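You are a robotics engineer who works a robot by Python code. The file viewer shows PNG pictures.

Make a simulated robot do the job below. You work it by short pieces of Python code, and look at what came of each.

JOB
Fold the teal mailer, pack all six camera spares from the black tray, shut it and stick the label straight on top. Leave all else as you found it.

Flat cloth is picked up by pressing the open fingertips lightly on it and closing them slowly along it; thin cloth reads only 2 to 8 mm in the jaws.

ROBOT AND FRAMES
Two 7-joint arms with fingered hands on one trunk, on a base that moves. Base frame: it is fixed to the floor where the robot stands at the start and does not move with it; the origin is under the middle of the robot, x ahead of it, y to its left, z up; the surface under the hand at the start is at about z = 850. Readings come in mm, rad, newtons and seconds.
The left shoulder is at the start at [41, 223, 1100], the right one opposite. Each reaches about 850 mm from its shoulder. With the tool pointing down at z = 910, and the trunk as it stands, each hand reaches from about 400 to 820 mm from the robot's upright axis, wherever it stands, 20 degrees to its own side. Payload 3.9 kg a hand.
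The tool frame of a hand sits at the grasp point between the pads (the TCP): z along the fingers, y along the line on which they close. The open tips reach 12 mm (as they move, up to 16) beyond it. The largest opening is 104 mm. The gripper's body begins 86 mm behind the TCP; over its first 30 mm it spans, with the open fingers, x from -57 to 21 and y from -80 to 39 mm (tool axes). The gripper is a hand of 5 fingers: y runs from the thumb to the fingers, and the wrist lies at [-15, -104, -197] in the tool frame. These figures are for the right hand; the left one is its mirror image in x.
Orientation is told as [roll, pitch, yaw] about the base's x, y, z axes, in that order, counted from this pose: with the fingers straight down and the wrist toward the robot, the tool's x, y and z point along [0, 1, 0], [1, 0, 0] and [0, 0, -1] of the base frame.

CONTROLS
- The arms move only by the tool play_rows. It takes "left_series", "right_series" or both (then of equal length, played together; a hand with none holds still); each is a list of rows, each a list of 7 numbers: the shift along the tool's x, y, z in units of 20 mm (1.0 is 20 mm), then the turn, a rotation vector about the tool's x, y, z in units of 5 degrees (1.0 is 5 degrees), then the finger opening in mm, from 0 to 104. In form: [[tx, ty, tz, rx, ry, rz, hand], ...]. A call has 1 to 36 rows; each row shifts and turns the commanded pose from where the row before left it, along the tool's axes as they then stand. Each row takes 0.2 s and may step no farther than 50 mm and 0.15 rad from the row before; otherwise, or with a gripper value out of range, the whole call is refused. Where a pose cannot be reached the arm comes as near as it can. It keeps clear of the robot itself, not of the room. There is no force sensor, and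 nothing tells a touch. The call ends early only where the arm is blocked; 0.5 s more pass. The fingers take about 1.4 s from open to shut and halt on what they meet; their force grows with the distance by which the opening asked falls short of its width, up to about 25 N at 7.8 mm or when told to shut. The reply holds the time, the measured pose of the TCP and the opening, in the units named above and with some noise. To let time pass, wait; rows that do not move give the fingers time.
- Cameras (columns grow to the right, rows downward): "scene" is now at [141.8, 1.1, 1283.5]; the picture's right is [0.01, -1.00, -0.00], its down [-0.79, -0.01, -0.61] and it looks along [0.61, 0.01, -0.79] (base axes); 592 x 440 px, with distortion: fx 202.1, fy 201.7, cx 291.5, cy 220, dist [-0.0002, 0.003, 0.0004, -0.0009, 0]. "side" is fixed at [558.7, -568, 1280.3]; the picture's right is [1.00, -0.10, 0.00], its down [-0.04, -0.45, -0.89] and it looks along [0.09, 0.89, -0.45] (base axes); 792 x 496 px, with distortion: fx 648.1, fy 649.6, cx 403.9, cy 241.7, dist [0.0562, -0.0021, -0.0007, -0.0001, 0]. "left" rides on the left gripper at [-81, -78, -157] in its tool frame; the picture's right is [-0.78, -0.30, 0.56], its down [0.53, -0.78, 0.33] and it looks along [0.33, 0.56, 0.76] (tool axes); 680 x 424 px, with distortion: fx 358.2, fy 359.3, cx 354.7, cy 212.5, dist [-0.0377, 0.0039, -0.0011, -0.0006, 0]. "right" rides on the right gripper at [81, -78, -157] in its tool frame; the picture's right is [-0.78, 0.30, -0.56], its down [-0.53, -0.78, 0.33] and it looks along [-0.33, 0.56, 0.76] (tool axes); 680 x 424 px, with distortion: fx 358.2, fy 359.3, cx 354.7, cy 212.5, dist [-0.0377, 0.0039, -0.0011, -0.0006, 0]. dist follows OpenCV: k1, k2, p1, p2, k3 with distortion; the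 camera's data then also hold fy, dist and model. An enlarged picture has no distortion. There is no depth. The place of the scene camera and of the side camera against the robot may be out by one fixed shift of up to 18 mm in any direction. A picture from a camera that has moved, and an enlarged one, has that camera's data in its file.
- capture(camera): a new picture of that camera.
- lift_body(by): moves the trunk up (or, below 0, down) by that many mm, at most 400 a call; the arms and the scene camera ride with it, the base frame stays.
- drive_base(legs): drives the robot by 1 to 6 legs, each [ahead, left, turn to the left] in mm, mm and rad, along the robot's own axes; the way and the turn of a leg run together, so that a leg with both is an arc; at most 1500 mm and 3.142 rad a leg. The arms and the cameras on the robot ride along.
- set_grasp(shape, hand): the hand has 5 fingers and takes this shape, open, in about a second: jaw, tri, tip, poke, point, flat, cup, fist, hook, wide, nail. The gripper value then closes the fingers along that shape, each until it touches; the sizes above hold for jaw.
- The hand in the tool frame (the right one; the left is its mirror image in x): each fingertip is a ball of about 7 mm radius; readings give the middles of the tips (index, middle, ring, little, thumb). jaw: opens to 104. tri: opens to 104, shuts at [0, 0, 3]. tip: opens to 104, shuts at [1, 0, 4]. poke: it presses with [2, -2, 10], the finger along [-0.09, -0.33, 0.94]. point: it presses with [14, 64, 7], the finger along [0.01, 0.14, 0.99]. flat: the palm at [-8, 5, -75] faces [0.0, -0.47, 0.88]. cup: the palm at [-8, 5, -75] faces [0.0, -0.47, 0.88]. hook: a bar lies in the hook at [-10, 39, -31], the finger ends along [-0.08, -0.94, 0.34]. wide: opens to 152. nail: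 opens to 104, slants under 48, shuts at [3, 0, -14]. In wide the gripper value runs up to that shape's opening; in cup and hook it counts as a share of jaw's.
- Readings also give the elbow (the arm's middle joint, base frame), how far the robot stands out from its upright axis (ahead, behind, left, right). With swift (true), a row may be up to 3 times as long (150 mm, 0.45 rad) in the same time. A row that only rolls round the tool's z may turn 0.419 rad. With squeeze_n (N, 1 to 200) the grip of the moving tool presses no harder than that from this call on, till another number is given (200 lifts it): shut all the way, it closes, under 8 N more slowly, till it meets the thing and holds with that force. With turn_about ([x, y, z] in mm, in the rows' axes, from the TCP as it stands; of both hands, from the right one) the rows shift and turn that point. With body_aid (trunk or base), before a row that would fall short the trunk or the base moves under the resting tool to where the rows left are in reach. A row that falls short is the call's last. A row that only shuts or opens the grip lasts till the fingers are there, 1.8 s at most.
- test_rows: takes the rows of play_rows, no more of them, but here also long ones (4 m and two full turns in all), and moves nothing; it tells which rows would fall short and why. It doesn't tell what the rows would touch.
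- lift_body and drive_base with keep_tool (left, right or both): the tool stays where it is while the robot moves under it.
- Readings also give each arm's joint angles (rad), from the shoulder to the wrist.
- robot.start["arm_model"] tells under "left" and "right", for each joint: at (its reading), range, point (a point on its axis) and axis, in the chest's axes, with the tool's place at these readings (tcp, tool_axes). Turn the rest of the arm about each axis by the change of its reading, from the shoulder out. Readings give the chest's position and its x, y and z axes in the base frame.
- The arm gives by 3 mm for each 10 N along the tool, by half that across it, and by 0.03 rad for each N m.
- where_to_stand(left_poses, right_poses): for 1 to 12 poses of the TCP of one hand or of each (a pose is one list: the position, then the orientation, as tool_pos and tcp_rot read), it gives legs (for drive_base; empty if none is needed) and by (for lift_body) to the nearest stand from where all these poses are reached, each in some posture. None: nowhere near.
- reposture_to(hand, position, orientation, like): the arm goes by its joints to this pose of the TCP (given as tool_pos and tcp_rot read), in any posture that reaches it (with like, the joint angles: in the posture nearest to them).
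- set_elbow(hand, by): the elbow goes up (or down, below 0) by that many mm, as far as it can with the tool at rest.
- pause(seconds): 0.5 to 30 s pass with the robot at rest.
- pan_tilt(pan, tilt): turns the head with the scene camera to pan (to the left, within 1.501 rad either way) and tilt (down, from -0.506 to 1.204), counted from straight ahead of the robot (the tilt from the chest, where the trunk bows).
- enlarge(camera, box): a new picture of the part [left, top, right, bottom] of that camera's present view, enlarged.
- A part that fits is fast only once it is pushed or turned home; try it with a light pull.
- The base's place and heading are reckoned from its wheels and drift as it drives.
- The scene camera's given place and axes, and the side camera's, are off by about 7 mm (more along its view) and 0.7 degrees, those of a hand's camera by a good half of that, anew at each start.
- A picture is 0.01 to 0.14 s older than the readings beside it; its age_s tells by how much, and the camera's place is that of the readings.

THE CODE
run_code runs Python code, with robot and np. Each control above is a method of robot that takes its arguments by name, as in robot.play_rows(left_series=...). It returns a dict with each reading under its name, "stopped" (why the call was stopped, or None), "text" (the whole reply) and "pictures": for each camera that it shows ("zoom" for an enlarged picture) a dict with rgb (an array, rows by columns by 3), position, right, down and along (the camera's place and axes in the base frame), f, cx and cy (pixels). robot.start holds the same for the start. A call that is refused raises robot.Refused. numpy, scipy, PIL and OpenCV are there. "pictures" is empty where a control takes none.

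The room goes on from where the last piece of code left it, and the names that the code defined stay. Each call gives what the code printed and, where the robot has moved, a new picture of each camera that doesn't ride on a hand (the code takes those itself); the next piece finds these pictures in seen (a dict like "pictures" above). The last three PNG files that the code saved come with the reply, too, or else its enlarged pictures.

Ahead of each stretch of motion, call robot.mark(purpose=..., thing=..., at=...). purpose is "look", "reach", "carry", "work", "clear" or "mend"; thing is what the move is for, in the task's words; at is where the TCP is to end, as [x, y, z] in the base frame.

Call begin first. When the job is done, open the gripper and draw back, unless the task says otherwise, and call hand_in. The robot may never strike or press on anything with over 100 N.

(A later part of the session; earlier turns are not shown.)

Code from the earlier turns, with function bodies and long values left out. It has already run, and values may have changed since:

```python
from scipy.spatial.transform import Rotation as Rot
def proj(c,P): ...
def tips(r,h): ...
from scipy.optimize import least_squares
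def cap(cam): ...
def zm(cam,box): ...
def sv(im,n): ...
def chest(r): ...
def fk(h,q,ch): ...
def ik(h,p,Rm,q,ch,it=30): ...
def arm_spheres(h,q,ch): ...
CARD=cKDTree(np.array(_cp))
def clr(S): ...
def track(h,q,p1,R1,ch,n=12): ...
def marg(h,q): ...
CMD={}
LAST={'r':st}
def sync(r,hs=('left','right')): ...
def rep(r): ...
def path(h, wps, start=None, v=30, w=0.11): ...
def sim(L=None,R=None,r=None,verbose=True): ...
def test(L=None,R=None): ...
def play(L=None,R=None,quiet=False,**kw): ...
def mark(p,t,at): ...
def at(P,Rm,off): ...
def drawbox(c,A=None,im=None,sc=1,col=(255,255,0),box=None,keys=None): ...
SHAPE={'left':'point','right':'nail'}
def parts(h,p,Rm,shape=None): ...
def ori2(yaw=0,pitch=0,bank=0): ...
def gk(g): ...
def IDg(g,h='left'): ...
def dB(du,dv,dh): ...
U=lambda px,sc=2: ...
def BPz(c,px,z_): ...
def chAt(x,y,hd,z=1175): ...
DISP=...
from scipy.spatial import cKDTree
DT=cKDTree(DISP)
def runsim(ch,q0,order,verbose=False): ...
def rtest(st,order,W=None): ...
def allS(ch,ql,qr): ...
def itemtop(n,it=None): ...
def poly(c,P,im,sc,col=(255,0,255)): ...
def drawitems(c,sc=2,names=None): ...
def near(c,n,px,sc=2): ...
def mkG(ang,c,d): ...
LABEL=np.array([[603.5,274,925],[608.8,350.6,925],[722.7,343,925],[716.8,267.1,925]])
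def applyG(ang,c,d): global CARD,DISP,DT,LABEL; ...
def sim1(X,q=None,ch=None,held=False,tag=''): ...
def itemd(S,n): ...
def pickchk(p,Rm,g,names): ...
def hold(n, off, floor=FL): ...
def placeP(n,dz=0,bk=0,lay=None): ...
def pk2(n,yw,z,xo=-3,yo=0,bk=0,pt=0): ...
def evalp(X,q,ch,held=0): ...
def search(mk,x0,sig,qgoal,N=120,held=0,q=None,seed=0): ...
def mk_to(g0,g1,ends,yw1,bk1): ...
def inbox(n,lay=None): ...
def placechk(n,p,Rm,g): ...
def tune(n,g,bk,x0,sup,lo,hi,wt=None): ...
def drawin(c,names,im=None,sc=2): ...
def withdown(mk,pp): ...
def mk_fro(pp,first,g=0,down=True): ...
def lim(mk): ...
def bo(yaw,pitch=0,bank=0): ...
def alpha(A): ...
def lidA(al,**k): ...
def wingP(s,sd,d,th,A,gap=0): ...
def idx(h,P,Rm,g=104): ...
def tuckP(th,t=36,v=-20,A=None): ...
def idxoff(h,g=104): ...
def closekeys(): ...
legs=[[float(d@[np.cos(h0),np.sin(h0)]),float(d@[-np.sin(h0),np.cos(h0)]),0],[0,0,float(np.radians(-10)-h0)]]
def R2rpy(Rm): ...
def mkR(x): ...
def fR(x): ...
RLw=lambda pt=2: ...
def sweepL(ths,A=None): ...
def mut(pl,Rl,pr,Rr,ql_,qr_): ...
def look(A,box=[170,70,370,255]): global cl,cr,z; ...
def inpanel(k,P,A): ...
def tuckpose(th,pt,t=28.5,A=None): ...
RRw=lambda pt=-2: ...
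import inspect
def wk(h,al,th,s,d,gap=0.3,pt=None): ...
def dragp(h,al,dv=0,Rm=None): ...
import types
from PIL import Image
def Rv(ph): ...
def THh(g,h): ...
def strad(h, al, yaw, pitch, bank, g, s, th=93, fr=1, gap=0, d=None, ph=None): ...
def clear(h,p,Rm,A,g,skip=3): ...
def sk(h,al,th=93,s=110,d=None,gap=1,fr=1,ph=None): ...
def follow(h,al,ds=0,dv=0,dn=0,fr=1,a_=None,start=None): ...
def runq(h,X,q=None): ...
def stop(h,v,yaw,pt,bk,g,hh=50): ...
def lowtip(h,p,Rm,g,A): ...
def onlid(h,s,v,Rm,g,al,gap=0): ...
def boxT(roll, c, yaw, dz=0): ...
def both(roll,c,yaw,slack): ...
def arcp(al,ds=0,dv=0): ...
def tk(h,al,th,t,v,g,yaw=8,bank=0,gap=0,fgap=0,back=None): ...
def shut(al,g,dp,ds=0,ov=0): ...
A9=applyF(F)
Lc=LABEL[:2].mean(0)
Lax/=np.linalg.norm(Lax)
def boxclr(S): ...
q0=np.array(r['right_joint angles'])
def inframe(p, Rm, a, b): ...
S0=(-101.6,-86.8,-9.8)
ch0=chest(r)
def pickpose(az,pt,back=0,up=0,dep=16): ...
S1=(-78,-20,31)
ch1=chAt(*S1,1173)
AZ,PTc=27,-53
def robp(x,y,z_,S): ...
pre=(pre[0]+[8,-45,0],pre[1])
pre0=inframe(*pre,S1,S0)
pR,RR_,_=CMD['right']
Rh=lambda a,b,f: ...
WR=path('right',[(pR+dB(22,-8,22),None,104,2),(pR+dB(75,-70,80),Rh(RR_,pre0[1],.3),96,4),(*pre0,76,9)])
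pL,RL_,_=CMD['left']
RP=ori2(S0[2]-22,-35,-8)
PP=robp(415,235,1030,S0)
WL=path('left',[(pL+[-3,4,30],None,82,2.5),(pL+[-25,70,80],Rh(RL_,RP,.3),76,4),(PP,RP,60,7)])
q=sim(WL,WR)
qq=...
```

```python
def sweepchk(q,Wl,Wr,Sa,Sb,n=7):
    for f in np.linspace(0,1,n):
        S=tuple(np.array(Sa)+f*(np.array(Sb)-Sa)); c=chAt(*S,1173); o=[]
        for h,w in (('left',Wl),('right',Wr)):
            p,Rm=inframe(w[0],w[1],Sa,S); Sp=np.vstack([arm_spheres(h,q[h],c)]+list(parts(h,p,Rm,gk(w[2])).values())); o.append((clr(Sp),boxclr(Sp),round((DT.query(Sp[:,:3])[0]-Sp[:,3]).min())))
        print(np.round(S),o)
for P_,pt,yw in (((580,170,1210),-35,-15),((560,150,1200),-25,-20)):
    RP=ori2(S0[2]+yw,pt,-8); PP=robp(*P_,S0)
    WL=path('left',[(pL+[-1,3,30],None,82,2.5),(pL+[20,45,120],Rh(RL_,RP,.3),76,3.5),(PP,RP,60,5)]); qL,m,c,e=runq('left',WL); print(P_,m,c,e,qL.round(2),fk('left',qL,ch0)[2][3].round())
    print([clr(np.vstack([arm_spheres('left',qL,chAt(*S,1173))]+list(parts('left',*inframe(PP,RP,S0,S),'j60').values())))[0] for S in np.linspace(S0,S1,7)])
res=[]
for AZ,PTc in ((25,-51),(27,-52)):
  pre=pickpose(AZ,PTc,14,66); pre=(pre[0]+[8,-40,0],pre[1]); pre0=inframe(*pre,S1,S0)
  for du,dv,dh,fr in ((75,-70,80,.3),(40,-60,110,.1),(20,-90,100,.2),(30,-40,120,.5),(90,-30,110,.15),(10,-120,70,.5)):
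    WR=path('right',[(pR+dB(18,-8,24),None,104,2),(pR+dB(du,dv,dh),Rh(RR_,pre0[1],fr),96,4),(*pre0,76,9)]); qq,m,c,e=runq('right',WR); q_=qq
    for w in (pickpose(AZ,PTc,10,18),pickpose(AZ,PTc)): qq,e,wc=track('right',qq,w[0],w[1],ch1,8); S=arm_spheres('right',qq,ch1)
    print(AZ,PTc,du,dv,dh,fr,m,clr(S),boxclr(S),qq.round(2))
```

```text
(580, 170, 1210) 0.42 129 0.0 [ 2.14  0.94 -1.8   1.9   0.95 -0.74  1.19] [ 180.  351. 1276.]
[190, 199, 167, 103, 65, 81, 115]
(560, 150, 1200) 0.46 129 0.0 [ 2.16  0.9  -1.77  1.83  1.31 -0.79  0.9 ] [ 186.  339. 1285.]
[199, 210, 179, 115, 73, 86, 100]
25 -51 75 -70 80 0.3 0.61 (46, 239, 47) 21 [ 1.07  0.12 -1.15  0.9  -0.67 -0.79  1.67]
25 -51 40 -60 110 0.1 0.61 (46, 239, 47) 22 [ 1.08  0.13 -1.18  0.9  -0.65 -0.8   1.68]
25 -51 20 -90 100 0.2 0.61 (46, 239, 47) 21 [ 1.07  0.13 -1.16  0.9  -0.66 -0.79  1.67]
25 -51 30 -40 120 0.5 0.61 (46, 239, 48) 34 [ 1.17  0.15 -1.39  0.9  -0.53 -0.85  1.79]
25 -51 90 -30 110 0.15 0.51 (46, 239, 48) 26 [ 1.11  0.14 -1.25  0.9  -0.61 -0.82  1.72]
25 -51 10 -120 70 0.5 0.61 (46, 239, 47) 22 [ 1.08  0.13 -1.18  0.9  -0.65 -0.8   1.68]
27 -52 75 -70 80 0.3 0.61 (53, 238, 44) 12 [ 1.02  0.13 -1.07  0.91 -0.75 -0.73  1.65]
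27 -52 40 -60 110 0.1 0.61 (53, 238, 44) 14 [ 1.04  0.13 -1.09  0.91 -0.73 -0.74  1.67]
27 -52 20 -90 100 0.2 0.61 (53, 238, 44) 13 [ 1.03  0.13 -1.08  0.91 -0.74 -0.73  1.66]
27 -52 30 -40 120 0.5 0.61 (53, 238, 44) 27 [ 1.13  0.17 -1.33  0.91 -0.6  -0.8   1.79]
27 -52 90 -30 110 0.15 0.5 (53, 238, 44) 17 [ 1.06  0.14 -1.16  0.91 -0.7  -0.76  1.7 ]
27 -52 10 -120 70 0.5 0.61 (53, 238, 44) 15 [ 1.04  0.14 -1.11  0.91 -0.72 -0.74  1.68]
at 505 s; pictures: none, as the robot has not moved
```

```python
AZ,PTc=27,-52
pre=pickpose(AZ,PTc,14,66); pre=(pre[0]+[8,-40,0],pre[1]); pre0=inframe(*pre,S1,S0)
WR=path('right',[(pR+dB(18,-8,26),None,104,2),(pR+dB(32,-42,120),Rh(RR_,pre0[1],.5),92,6),(*pre0,76,7)])
RP=ori2(S0[2]-20,-25,-8); PP=robp(560,160,1230,S0)
WL=path('left',[(pL+[-1,3,30],None,82,2.5),(pL+[20,55,130],Rh(RL_,RP,.3),76,4),(PP,RP,60,6)])
q=sim(WL,WR); print({h:q[h].round(2) for h in q}); print([min(boxclr(S) for S in list(parts('right',w[0],w[1],gk(w[2])).values())) for w in WR])
sweepchk(q,WL[-1],WR[-1],S0,S1)
mark('clear','mailer: let go of the shut lid, toward the label',WR[-1][0]); r=play(WL,WR); SHAPE['left']='j60'; SHAPE['right']='j76'
z=zm('scene',[190,170,330,270]); sv(drawbox(z,A9,sc=2),'a.png'); zs=zm('side',[60,260,360,496]); Image.fromarray(zs['rgb']).resize((1188,744),Image.LANCZOS).save('b.png')
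```

```text
sim rows 18 card,wall,table,jointmargin,err {'left': [129.0, 330.0, 145.0, 0.45, 0.0], 'right': [470.0, 236.0, 104.0, 0.62, 0.0]} mutual 92
{'left': array([ 2.19,  0.9 , -1.74,  1.79,  1.41, -0.83,  0.81]), 'right': array([ 1.16,  0.39, -1.28,  1.29, -0.42, -0.91,  1.57])}
[9, 18, 27, 40, 48, 57, 66, 73, 77, 78, 78, 80, 86, 98, 111, 104, 95, 88]
[-102.  -87.  -10.] [((209, 299, 354), 285, 407), ((487, 163, 108), 87, 458)]
[-98. -76.  -3.] [((226, 314, 354), 285, 367), ((414, 142, 98), 47, 383)]
[-94. -65.   4.] [((183, 337, 354), 297, 341), ((339, 131, 98), 39, 312)]
[-90. -53.  11.] [((126, 368, 354), 321, 338), ((265, 129, 98), 39, 250)]
[-86. -42.  17.] [((96, 405, 354), 356, 350), ((191, 138, 98), 39, 175)]
[-82. -31.  24.] [((112, 447, 354), 398, 370), ((119, 157, 98), 42, 83)]
[-78. -20.  31.] [((130, 495, 354), 446, 399), ((50, 186, 98), 51, 25)]
t 509.6 stopped None
  left [ 477.6  -24.6 1228. ] err [ 0.1 -0.1 -2. ] [-0.2  0.  -0.1] g 60.3 q [2.19, 0.91, -1.73, 1.79, 1.4, -0.83, 0.81] clr (209, 332, 367)
  right [ 606.  -328.1  994.6] err [-2.5 -3.1  1.4] [ 0.1 -0.1 -0.5] g 76.7 q [1.16, 0.4, -1.26, 1.31, -0.42, -0.92, 1.57] clr (488, 240, 111)
at 510 s; pictures: scene, side, a.png, b.png
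```

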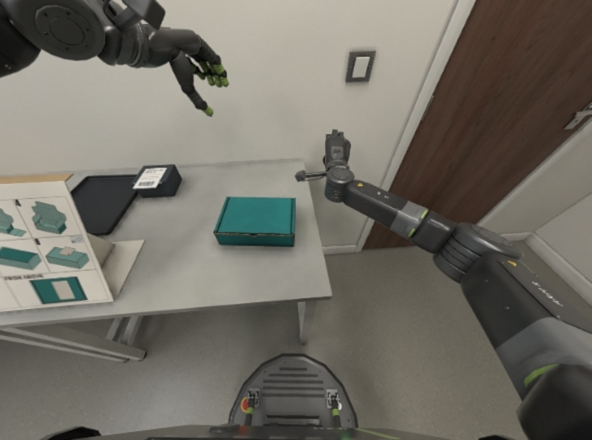

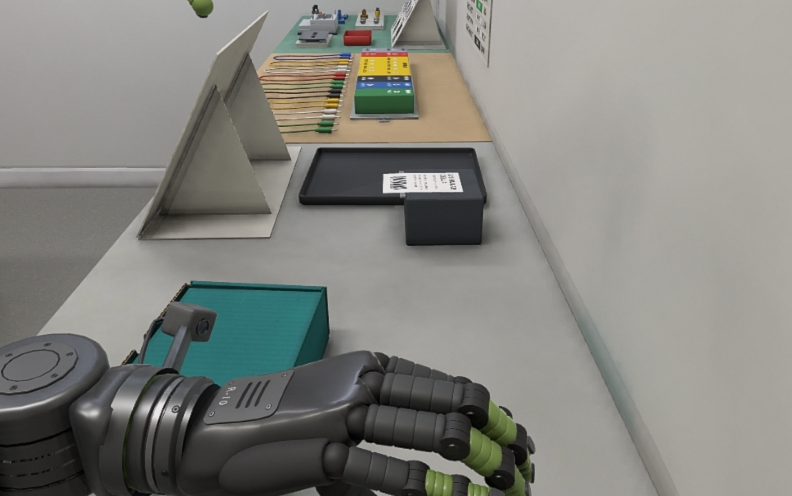

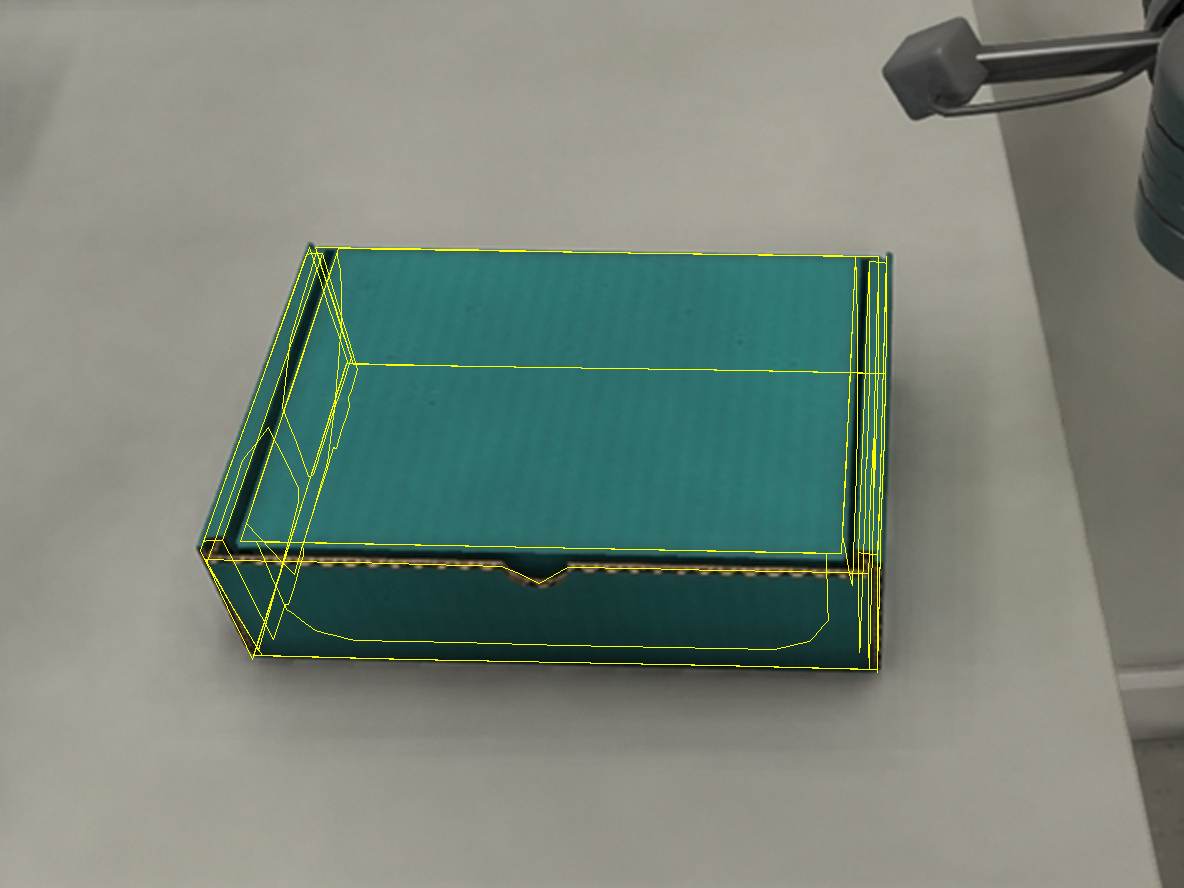

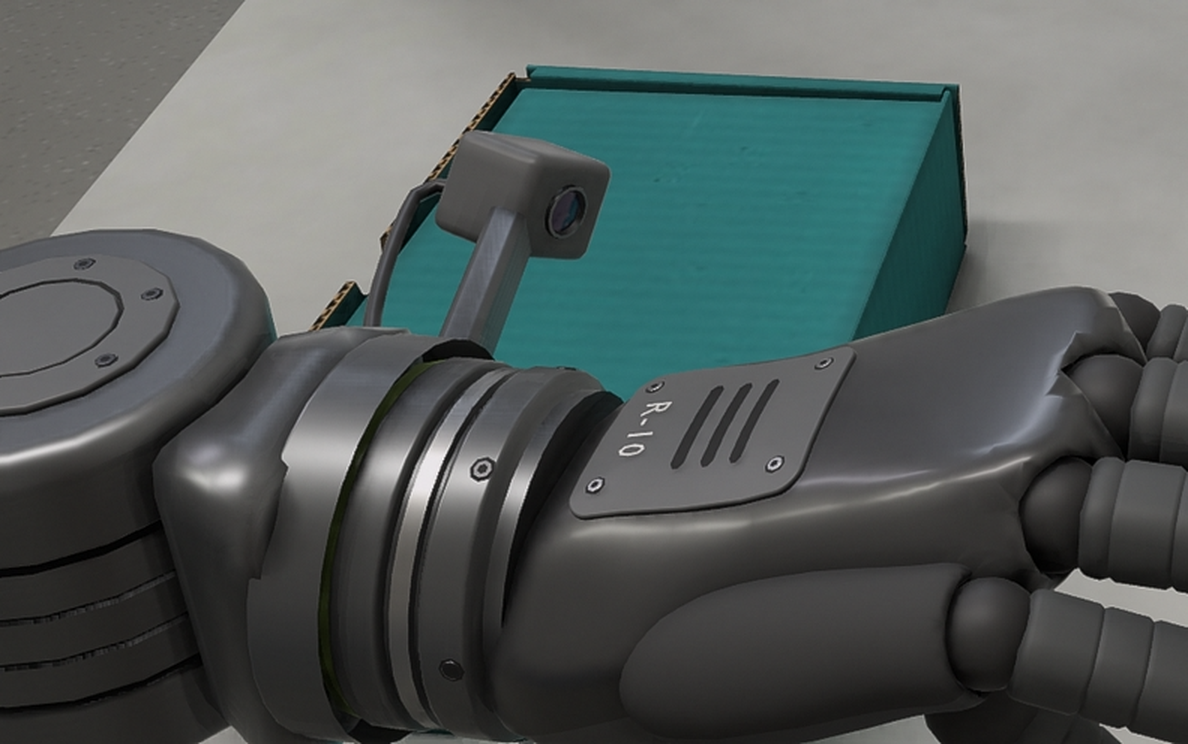

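```python
def mk_(c,P,col=(255,0,0),sc=2,im=None):
    from PIL import ImageDraw
    im=im or Image.fromarray(c['rgb']).resize((c['rgb'].shape[1]*sc,c['rgb'].shape[0]*sc),Image.LANCZOS); d=ImageDraw.Draw(im)
    P=np.atleast_2d(P); ok=(P-c['position'])@c['along']>20
    for u in (proj(c,P[ok])+0.5)*sc-0.5: d.ellipse([u[0]-2,u[1]-2,u[0]+2,u[1]+2],outline=col)
    return im
zl_=zm('scene',[120,152,195,208]); mk_(zl_,LABEL).save('a.png')
zc=zm('scene',[0,165,160,320]); mk_(zc,CARD.data[::7]).save('b.png')
sd=cap('side'); mk_(sd,CARD.data[::7]).save('c.png')
```

```text
at 510 s; pictures: a.png, b.png, c.png
```

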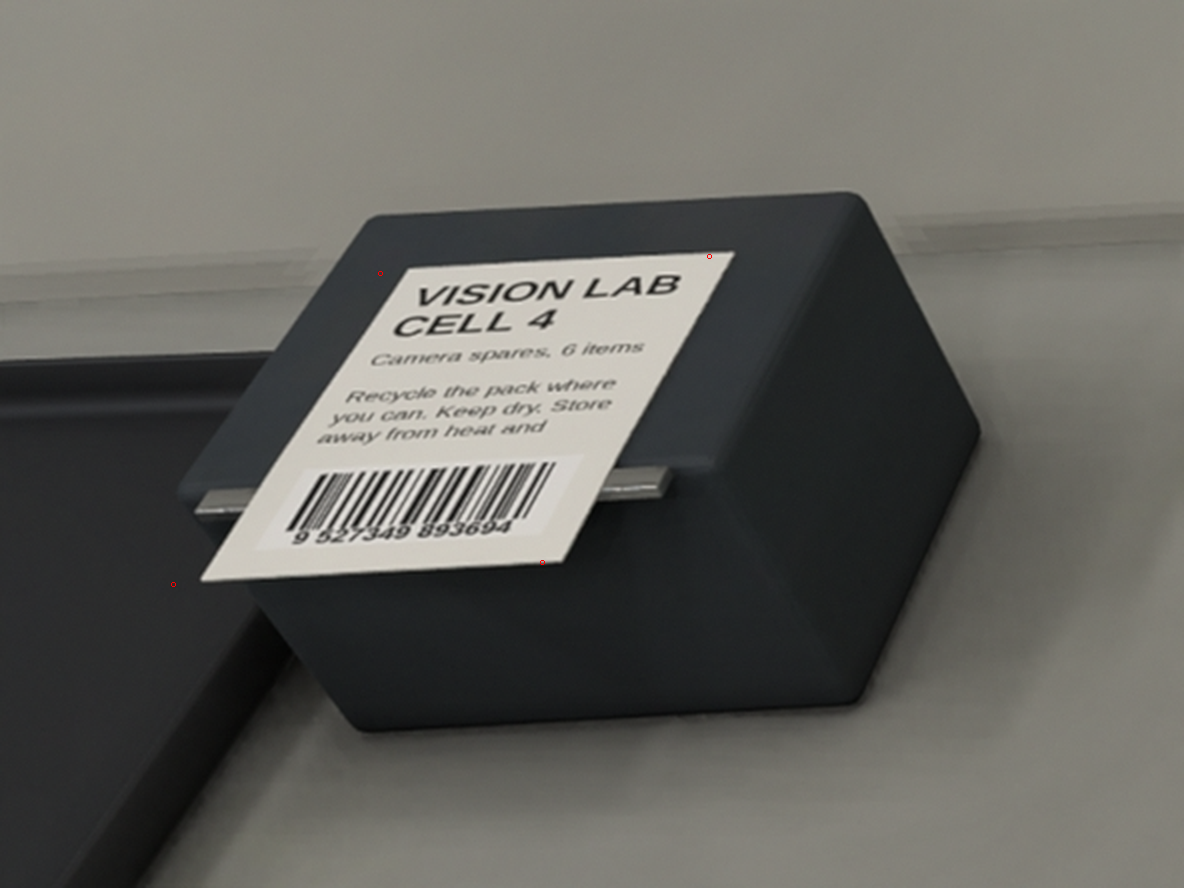

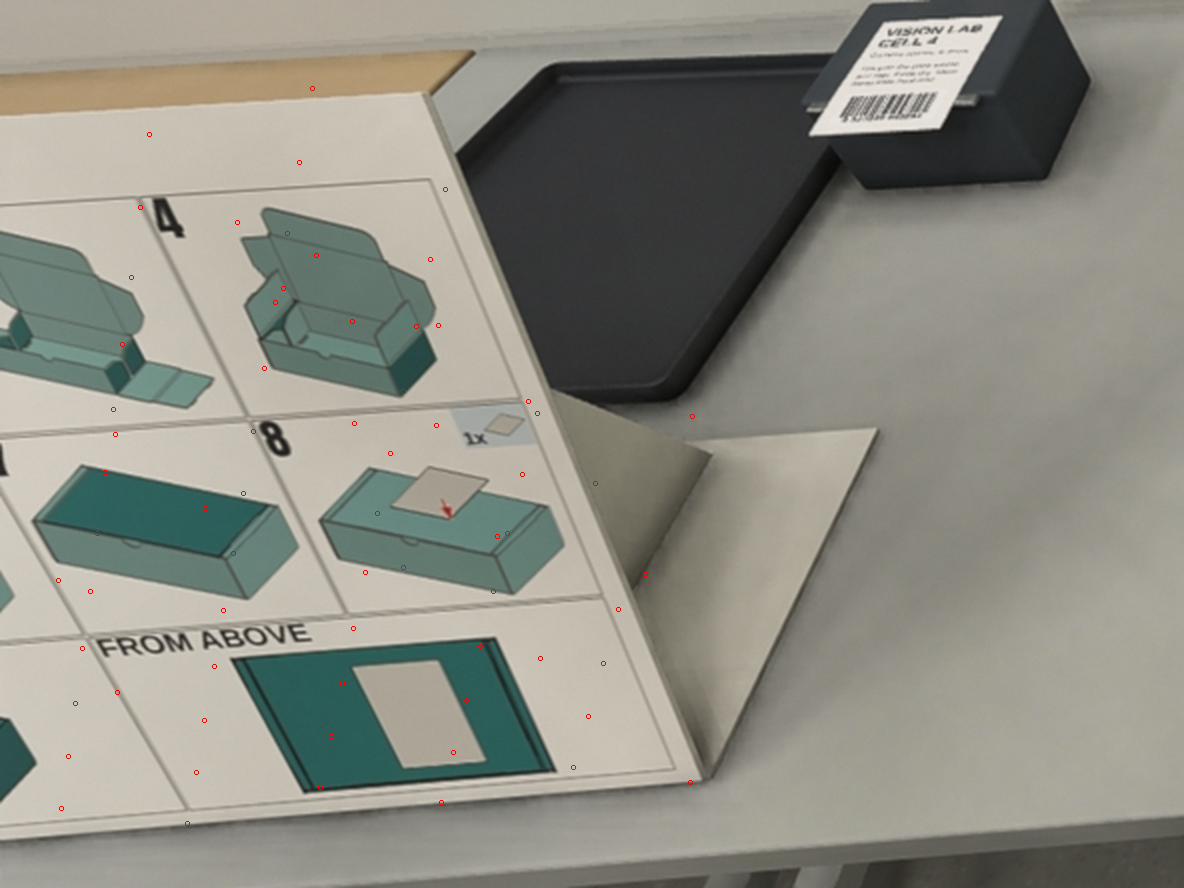

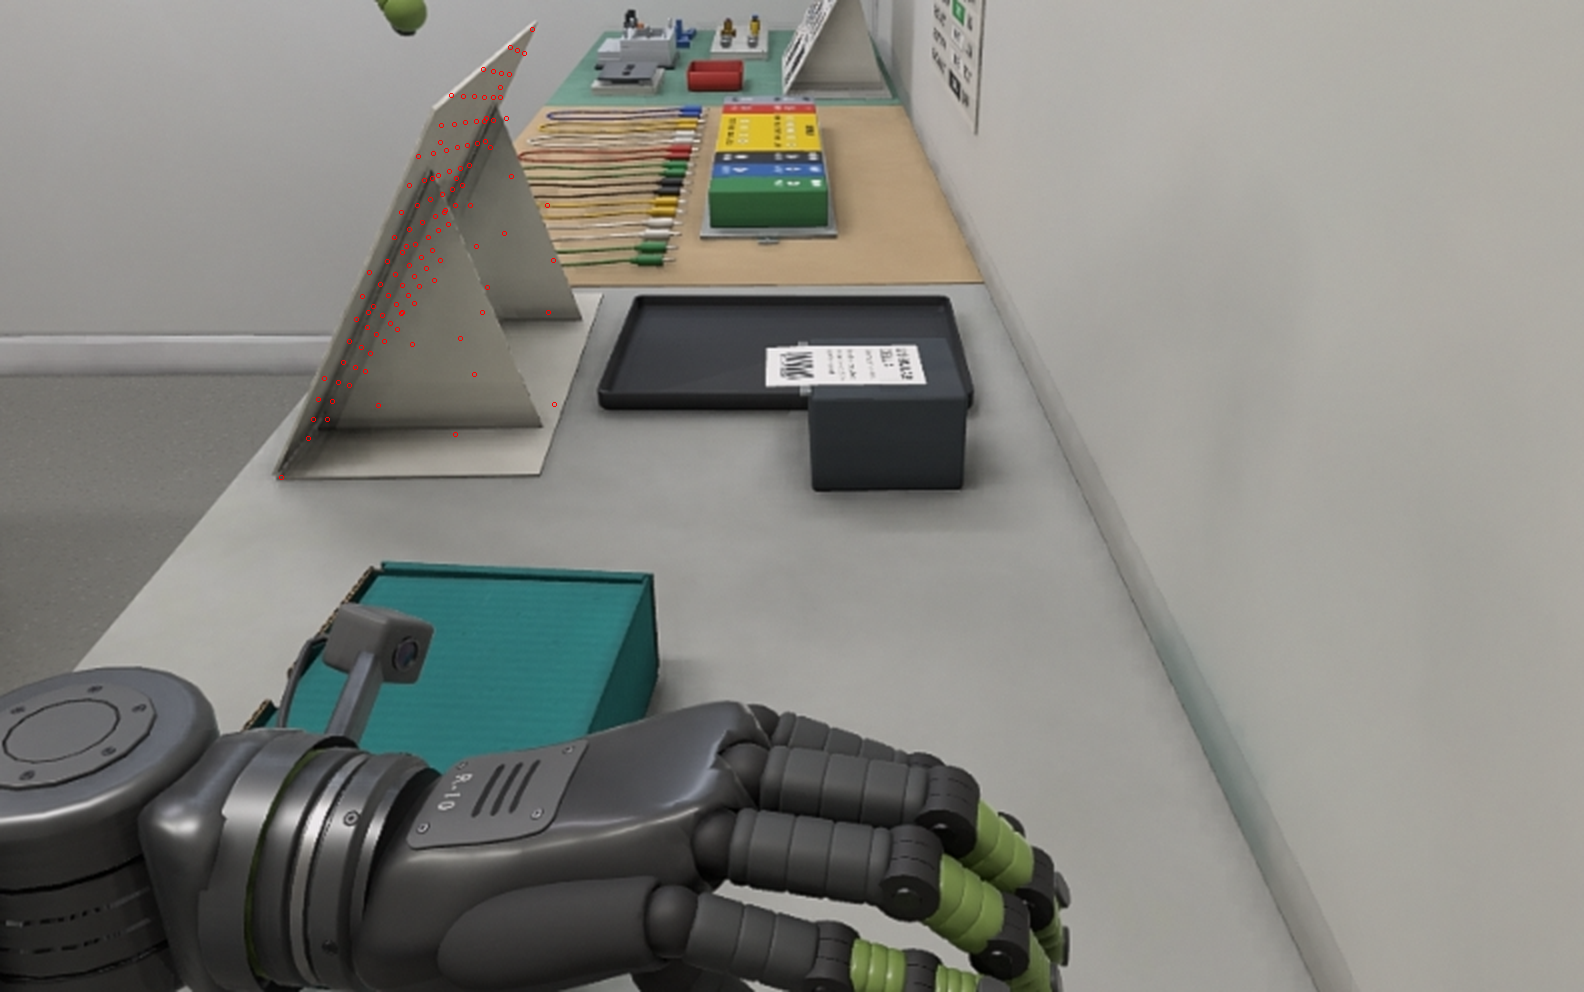

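```python
Lnew=np.array([BPz(zl_,p,925) for p in ((563,561),(201,581),(408,268),(734,252))]); print(Lnew.round(1),np.linalg.norm(np.roll(Lnew,-1,0)-Lnew,axis=1).round(1))
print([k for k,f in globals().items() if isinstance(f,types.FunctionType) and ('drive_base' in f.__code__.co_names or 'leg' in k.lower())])
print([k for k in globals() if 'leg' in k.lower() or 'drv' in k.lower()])
import linecache,re
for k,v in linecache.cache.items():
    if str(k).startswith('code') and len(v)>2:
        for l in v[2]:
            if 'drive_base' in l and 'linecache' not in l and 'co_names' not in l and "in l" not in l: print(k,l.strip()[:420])
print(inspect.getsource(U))
```

```text
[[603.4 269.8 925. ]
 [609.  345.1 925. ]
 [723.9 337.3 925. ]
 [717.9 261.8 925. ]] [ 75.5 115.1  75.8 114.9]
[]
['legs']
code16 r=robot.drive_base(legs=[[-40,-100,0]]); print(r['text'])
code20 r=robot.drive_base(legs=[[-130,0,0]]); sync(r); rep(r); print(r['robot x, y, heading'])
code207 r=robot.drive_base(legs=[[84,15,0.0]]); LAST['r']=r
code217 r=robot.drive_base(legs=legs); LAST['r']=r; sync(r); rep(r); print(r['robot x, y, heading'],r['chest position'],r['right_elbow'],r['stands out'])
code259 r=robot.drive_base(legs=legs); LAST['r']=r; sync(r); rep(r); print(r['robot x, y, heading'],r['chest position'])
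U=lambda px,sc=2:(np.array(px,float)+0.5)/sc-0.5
at 510 s; pictures: none, as the robot has not moved
```

```python
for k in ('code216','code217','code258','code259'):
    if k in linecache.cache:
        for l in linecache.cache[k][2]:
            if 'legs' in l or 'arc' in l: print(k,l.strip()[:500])
print(legs)
```

```text
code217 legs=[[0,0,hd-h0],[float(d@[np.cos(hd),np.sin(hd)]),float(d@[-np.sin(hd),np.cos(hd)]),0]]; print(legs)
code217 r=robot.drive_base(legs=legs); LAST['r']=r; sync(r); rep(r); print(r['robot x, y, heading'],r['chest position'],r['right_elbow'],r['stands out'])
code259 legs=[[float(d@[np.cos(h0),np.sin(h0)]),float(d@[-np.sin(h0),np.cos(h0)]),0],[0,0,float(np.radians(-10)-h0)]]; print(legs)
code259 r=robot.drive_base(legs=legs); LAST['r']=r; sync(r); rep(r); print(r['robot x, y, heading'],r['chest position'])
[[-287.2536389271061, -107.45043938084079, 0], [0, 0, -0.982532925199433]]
at 510 s; pictures: none, as the robot has not moved
```

```python
applyG(0,[0,0],[0,0]) if False else None
dl=(Lnew-LABEL).mean(0); LABEL=Lnew; DISP=DISP+dl; DT=cKDTree(DISP); CARD=cKDTree(CARD.data+[0,-4,0])
def arcleg(S):
    x,y,h=LAST['r']['robot x, y, heading']; th=np.radians(S[2])-h; d=np.array([S[0]-x,S[1]-y]); a=-(h+th/2)
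    v=np.array([[np.cos(a),-np.sin(a)],[np.sin(a),np.cos(a)]])@d/(np.sinc(th/2/np.pi)); return [[float(v[0]),float(v[1]),float(th)]]
S1=(-78,-25,31); legs=arcleg(S1); print(legs)
mark('reach','label',pre[0]+dl); r=robot.drive_base(legs=legs); LAST['r']=r; sync(r); rep(r); print(r['robot x, y, heading'],r['chest position'])
zl_=zm('scene',[235,110,375,215]); mk_(zl_,LABEL).save('a.png'); cr=cap('right'); mk_(cr,LABEL).save('b.png')
```

```text
[[35.40825245933207, 57.59405496025991, 0.7120520681182422]]
t 512.0 stopped None
  left [ 326.1  394.1 1229. ] err [0. 0. 0.] [0. 0. 0.] g 60.3 q [2.19, 0.91, -1.73, 1.79, 1.4, -0.83, 0.81] clr (198, 537, 430)
  right [620.1 246.1 993.3] err [0. 0. 0.] [0. 0. 0.] g 76.7 q [1.16, 0.4, -1.26, 1.31, -0.42, -0.92, 1.56] clr (58, 236, 111)
[-76.0, -23.0, 0.528] [-91.7, -30.8, 1174.1]
at 512 s; pictures: scene, side, a.png, b.png
```

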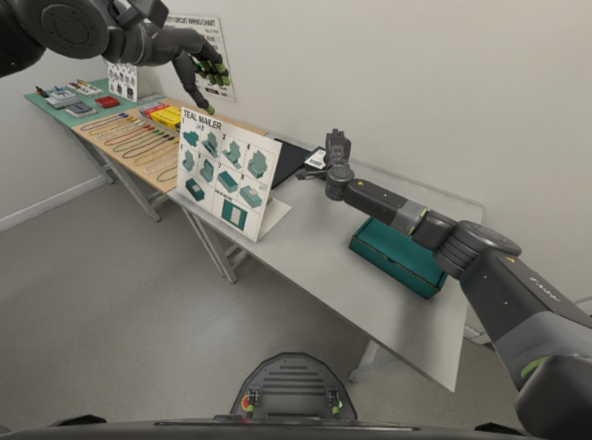

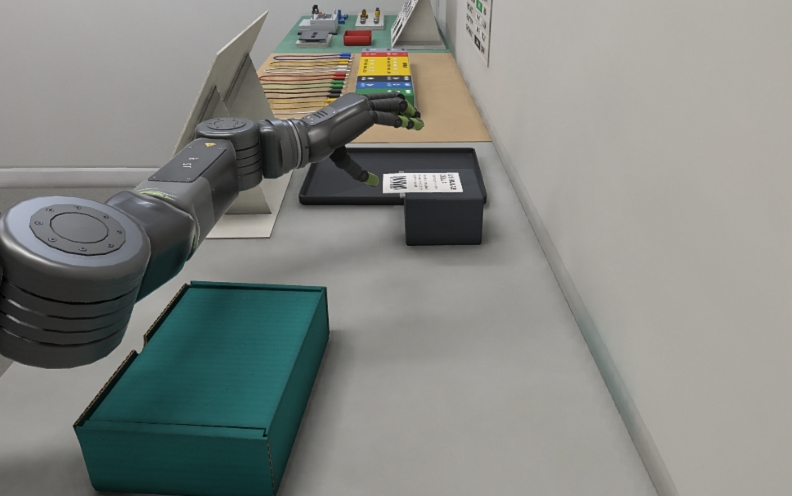

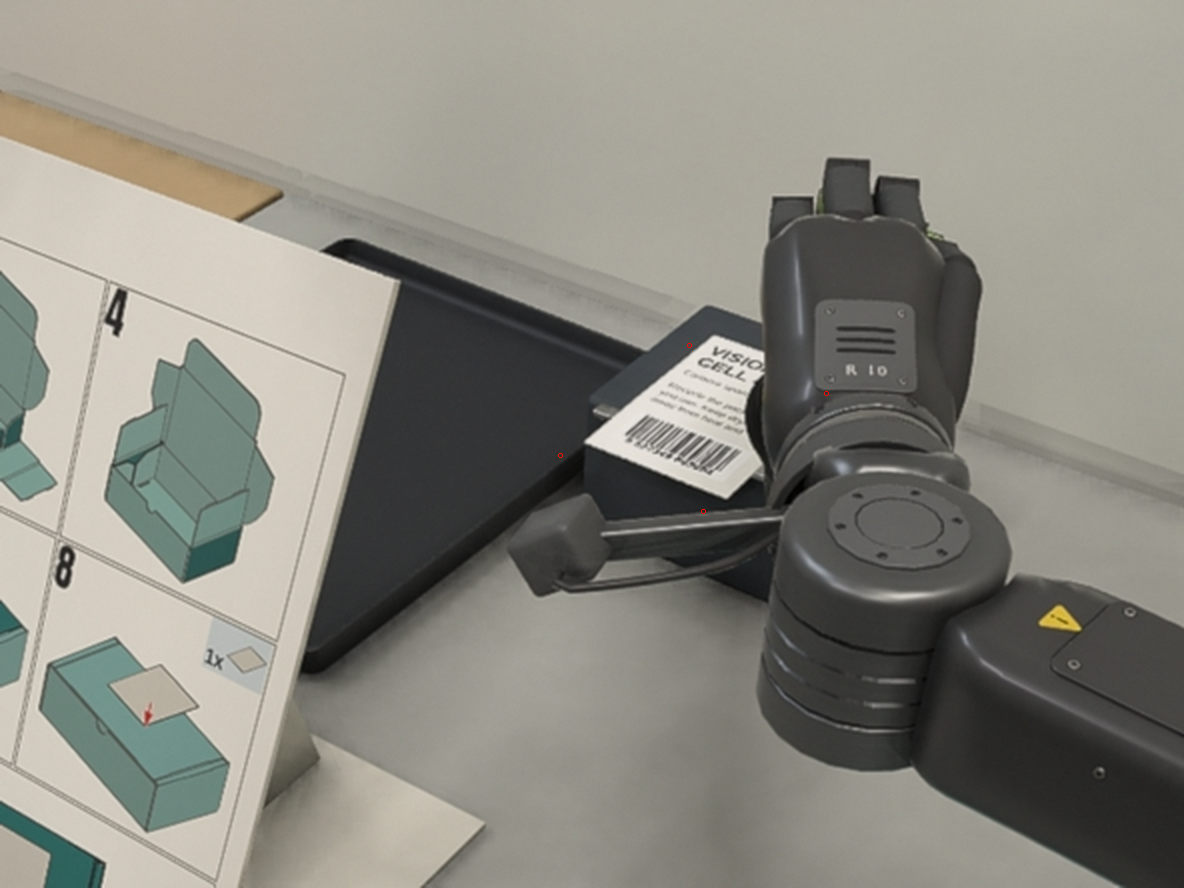

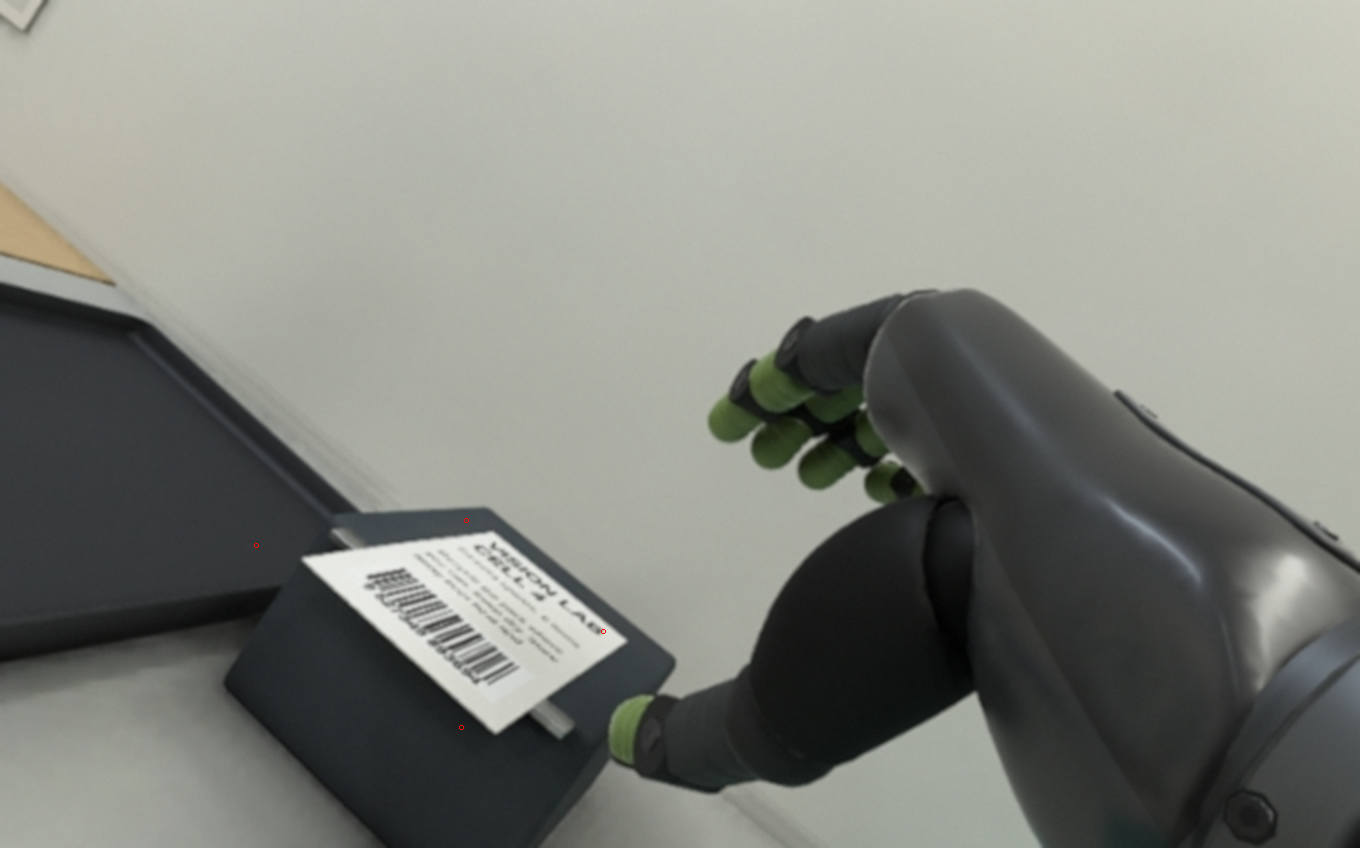

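```python
zr=zm('right',[135,245,345,380]); Image.fromarray(zr['rgb']).resize((zr['rgb'].shape[1]*2,zr['rgb'].shape[0]*2),Image.LANCZOS).save('b.png')
z2=zm('scene',[296,140,340,175]); Image.fromarray(z2['rgb']).resize((1184,888),Image.LANCZOS).save('a.png'); print(z2['rgb'].shape,zr['rgb'].shape)
zb=zm('scene',[335,205,465,305]); sv(drawbox(zb,A9,sc=2),'c.png')
```

```text
(444, 592, 3) (423, 680, 3)
at 512 s; pictures: b.png, a.png, c.png
```

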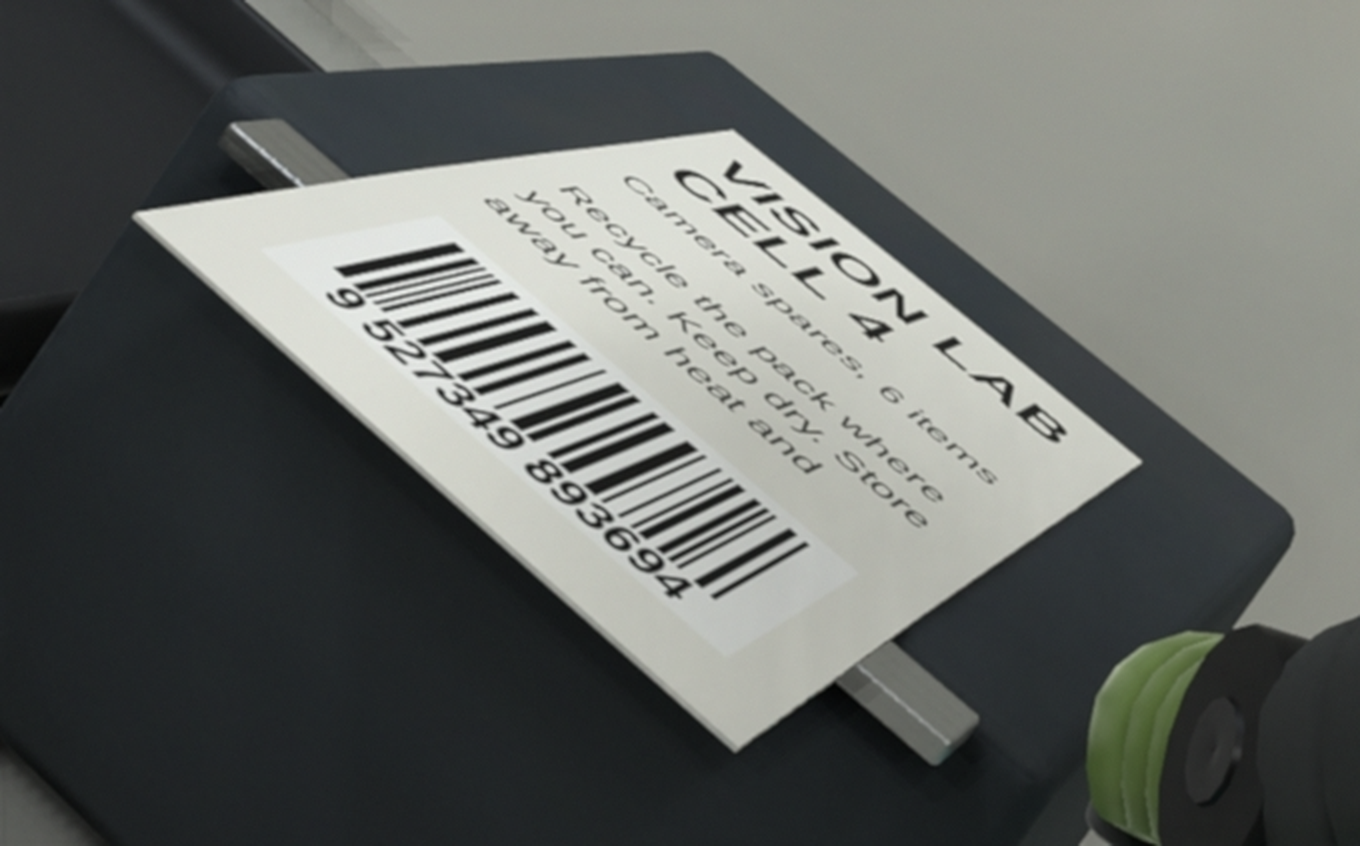

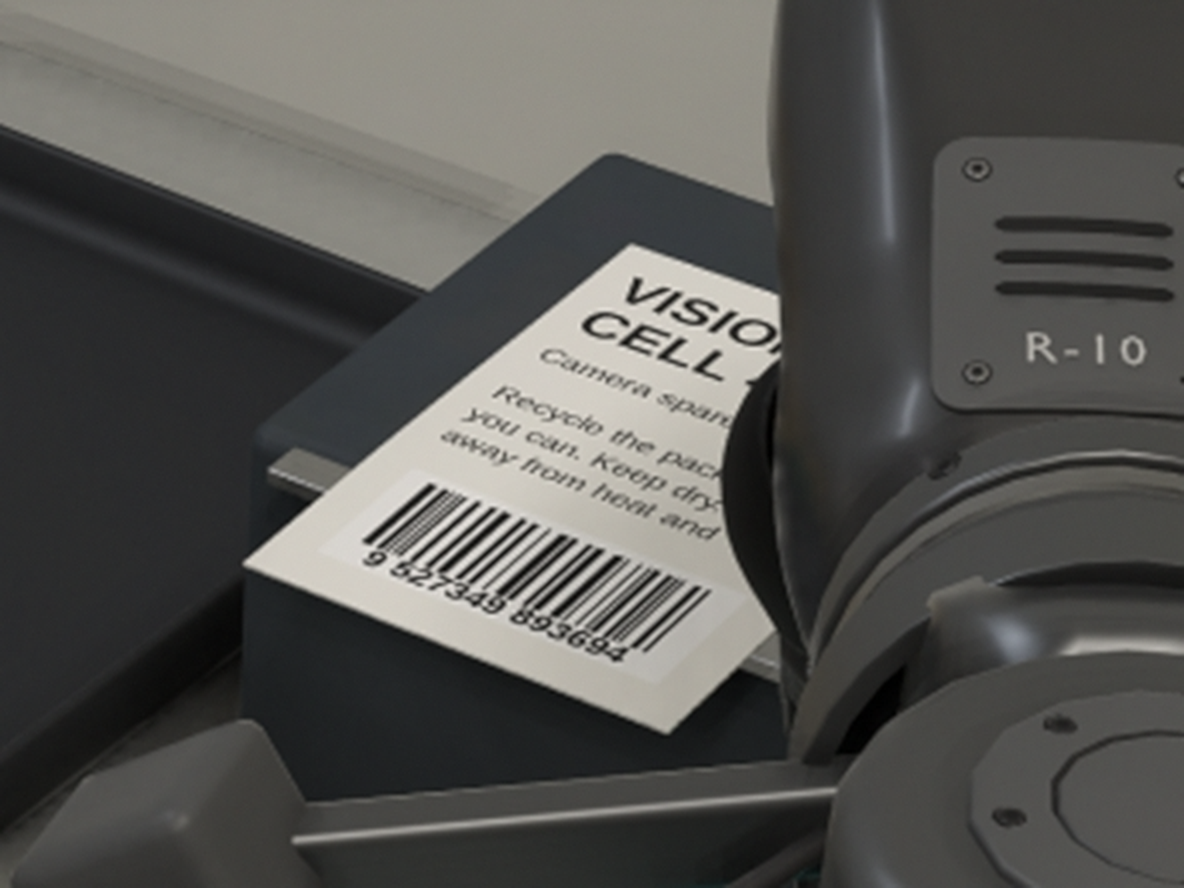

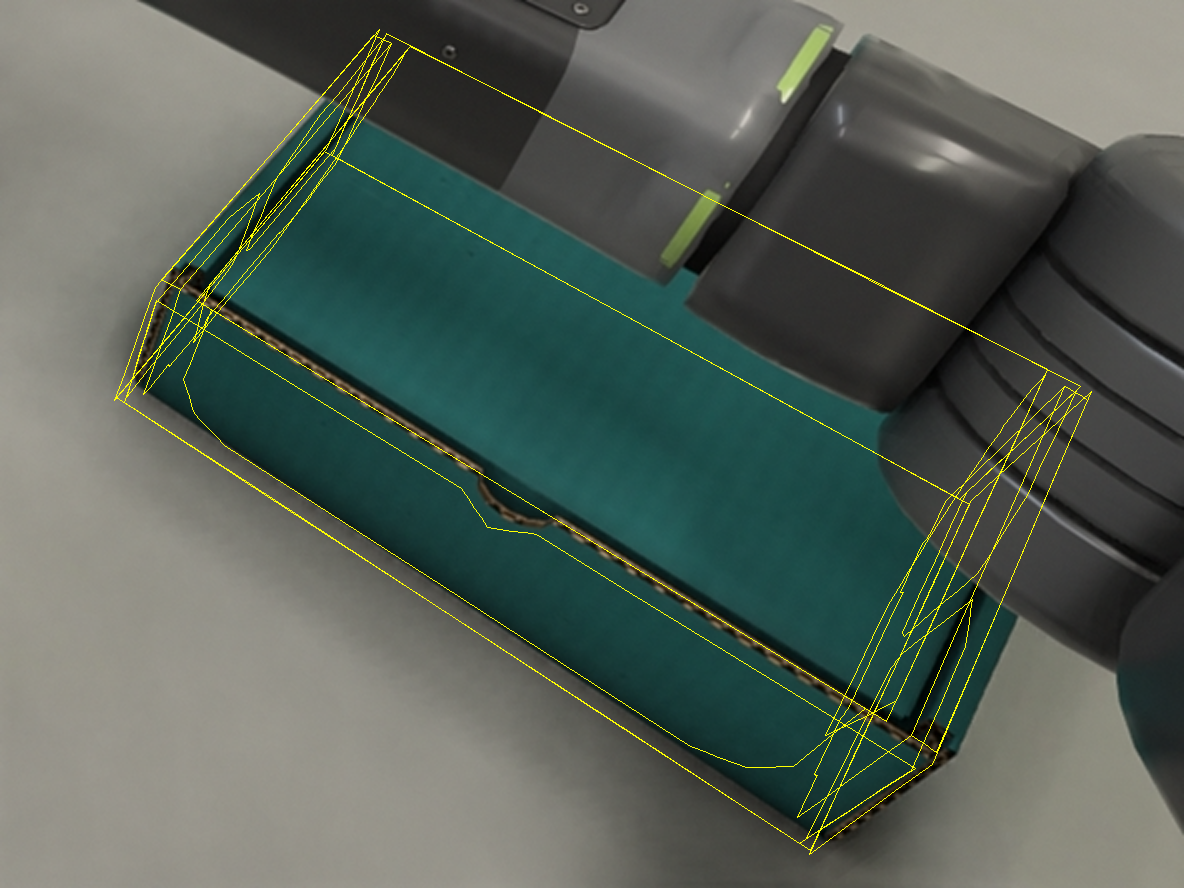

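```python
LQ=np.array([[0,-38,0],[0,38,0],[114,38,0],[114,-38,0.]])
def labfit(obs,x0,pri=None):
    def f(x):
        P=x[:3]+Rot.from_euler('ZYX',x[3:],degrees=True).apply(LQ); o=[]
        for c,sc,L in obs:
            for i,px in L: o+=list((proj(c,P[i])[0]-U(px,sc))*((P[i]-c['position'])@c['along'])/c['f'])
        return np.r_[o,(x-x0)/np.array(pri or [1e3]*6)]
    s=least_squares(f,np.array(x0,float)); print(s.x.round(1),'res',np.abs(s.fun[:-6]).max().round(2)); return s.x
oR=(zr,2,[(0,(738,749)),(1,(133,214)),(2,(734,130)),(3,(1142,461))]); oZ=(z2,2,[(0,(669,733)),(1,(243,564)),(2,(632,244))])
x0=np.array([615,300,925,-4,0,0.])
labfit([oR],x0); labfit([oR],x0,[99,99,99,99,.05,.05]); labfit([oZ],x0,[99,99,.01,99,.05,.05]); xl=labfit([oR,oZ],x0,[99,99,99,99,.05,.05])
Rl=Rot.from_euler('z',xl[3],degrees=True)
print('bar',[Rl.inv().apply(BPz(zr,p,xl[2]-1)-xl[:3]).round(1).tolist() for p in ((231,124),(942,742),(282,120),(979,716))])
```

```text
[618.3 300.7 923.   -5.5  -0.6  -0.1] res 0.11
[616.8 300.3 924.3  -5.4  -0.   -0. ] res 0.58
[620.8 303.1 925.   -5.3  -0.    0. ] res 0.54
[618.9 301.7 924.5  -5.6  -0.    0. ] res 2.34
bar [[22.4, 48.0, -1.0], [22.4, -50.2, -1.0], [30.1, 48.0, -1.0], [30.9, -50.6, -1.0]]
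at 512 s; pictures: none, as the robot has not moved
```

```python
Lc0=LABEL[:2].mean(0); xl=np.array([617.5,300.5,923.5,-5.5,0,0]); applyG(-0.7,Lc0[:2],(xl[:3]-Lc0)[:2])
LABEL=xl[:3]+Rot.from_euler('z',xl[3],degrees=True).apply(LQ); Lc=xl[:3].copy(); Lyaw=xl[3]; Lax=np.array([np.cos(np.radians(Lyaw)),np.sin(np.radians(Lyaw)),0])
CMD['right'][2]=76.; CMD['left'][2]=60.; ch=chest(r); AZ,PTc=25.5,-53
KR=[(*pickpose(AZ,PTc,12,32),76,3),(*pickpose(AZ,PTc,8,8),76,2),(*pickpose(AZ,PTc,0,0),56,3)]
KR[0]=(KR[0][0]+[2,-12,0],*KR[0][1:])
WR=path('right',KR); qq=np.array(r['right_joint angles'])
for w in WR:
    qq,e=ik('right',w[0],w[1],qq,ch); S=arm_spheres('right',qq,ch); T=Rot.from_euler('z',-Lyaw,degrees=True).apply(np.array([w[0]+w[1]@THh(w[2],'right'),w[0]+w[1]@IDg(w[2],'right')])-Lc)
    print(round(e),clr(S),boxclr(S),T.round().tolist())
mark('reach','label',WR[-1][0]); r=play(None,WR); SHAPE['right']='j56'
print(Rot.from_euler('z',-Lyaw,degrees=True).apply(tips(r,'right')-Lc).round(1))
zr=zm('right',[200,110,480,370]); mk_(zr,LABEL).save('b.png'); zs=zm('side',[320,130,500,250]); Image.fromarray(zs['rgb']).resize((1386,868),Image.LANCZOS).save('a.png')
```

```text
0 (46, 235, 99) 47 [[-15.0, -57.0, 23.0], [30.0, -23.0, 94.0]]
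0 (45, 236, 84) 44 [[-15.0, -44.0, 9.0], [29.0, -10.0, 81.0]]
0 (47, 236, 70) 40 [[-15.0, -32.0, -4.0], [29.0, 1.0, 68.0]]
0 (52, 236, 57) 31 [[-15.0, -24.0, -18.0], [29.0, 9.0, 54.0]]
0 (55, 235, 47) 26 [[-15.0, -19.0, -28.0], [29.0, 15.0, 44.0]]
0 (54, 233, 43) 23 [[-12.0, -16.0, -30.0], [30.0, 16.0, 38.0]]
0 (52, 230, 40) 22 [[-7.0, -13.0, -30.0], [31.0, 16.0, 32.0]]
0 (51, 228, 39) 22 [[-3.0, -11.0, -28.0], [31.0, 16.0, 28.0]]
t 514.1 stopped None
  left [ 327.2  395.9 1228.8] err [ 1.1  1.8 -0.2] [-0.1 -0.   0.1] g 60.3 q [2.19, 0.91, -1.73, 1.79, 1.4, -0.83, 0.81] clr (206, 537, 431)
  right [630.7 298.6 927.7] err [-0.2  0.8  2.1] [ 0.1  0.2 -0. ] g 54.7 q [1.11, 0.15, -1.28, 0.88, -0.67, -0.79, 1.8] clr (52, 230, 42)
[[ 31.6  16.9  30.3]
 [ 39.8   3.1  31.1]
 [ 45.9 -12.7  32.3]
 [ 47.6 -31.1  42.4]
 [ -1.3  -9.2 -23.6]]
at 514 s; pictures: scene, side, b.png, a.png
```

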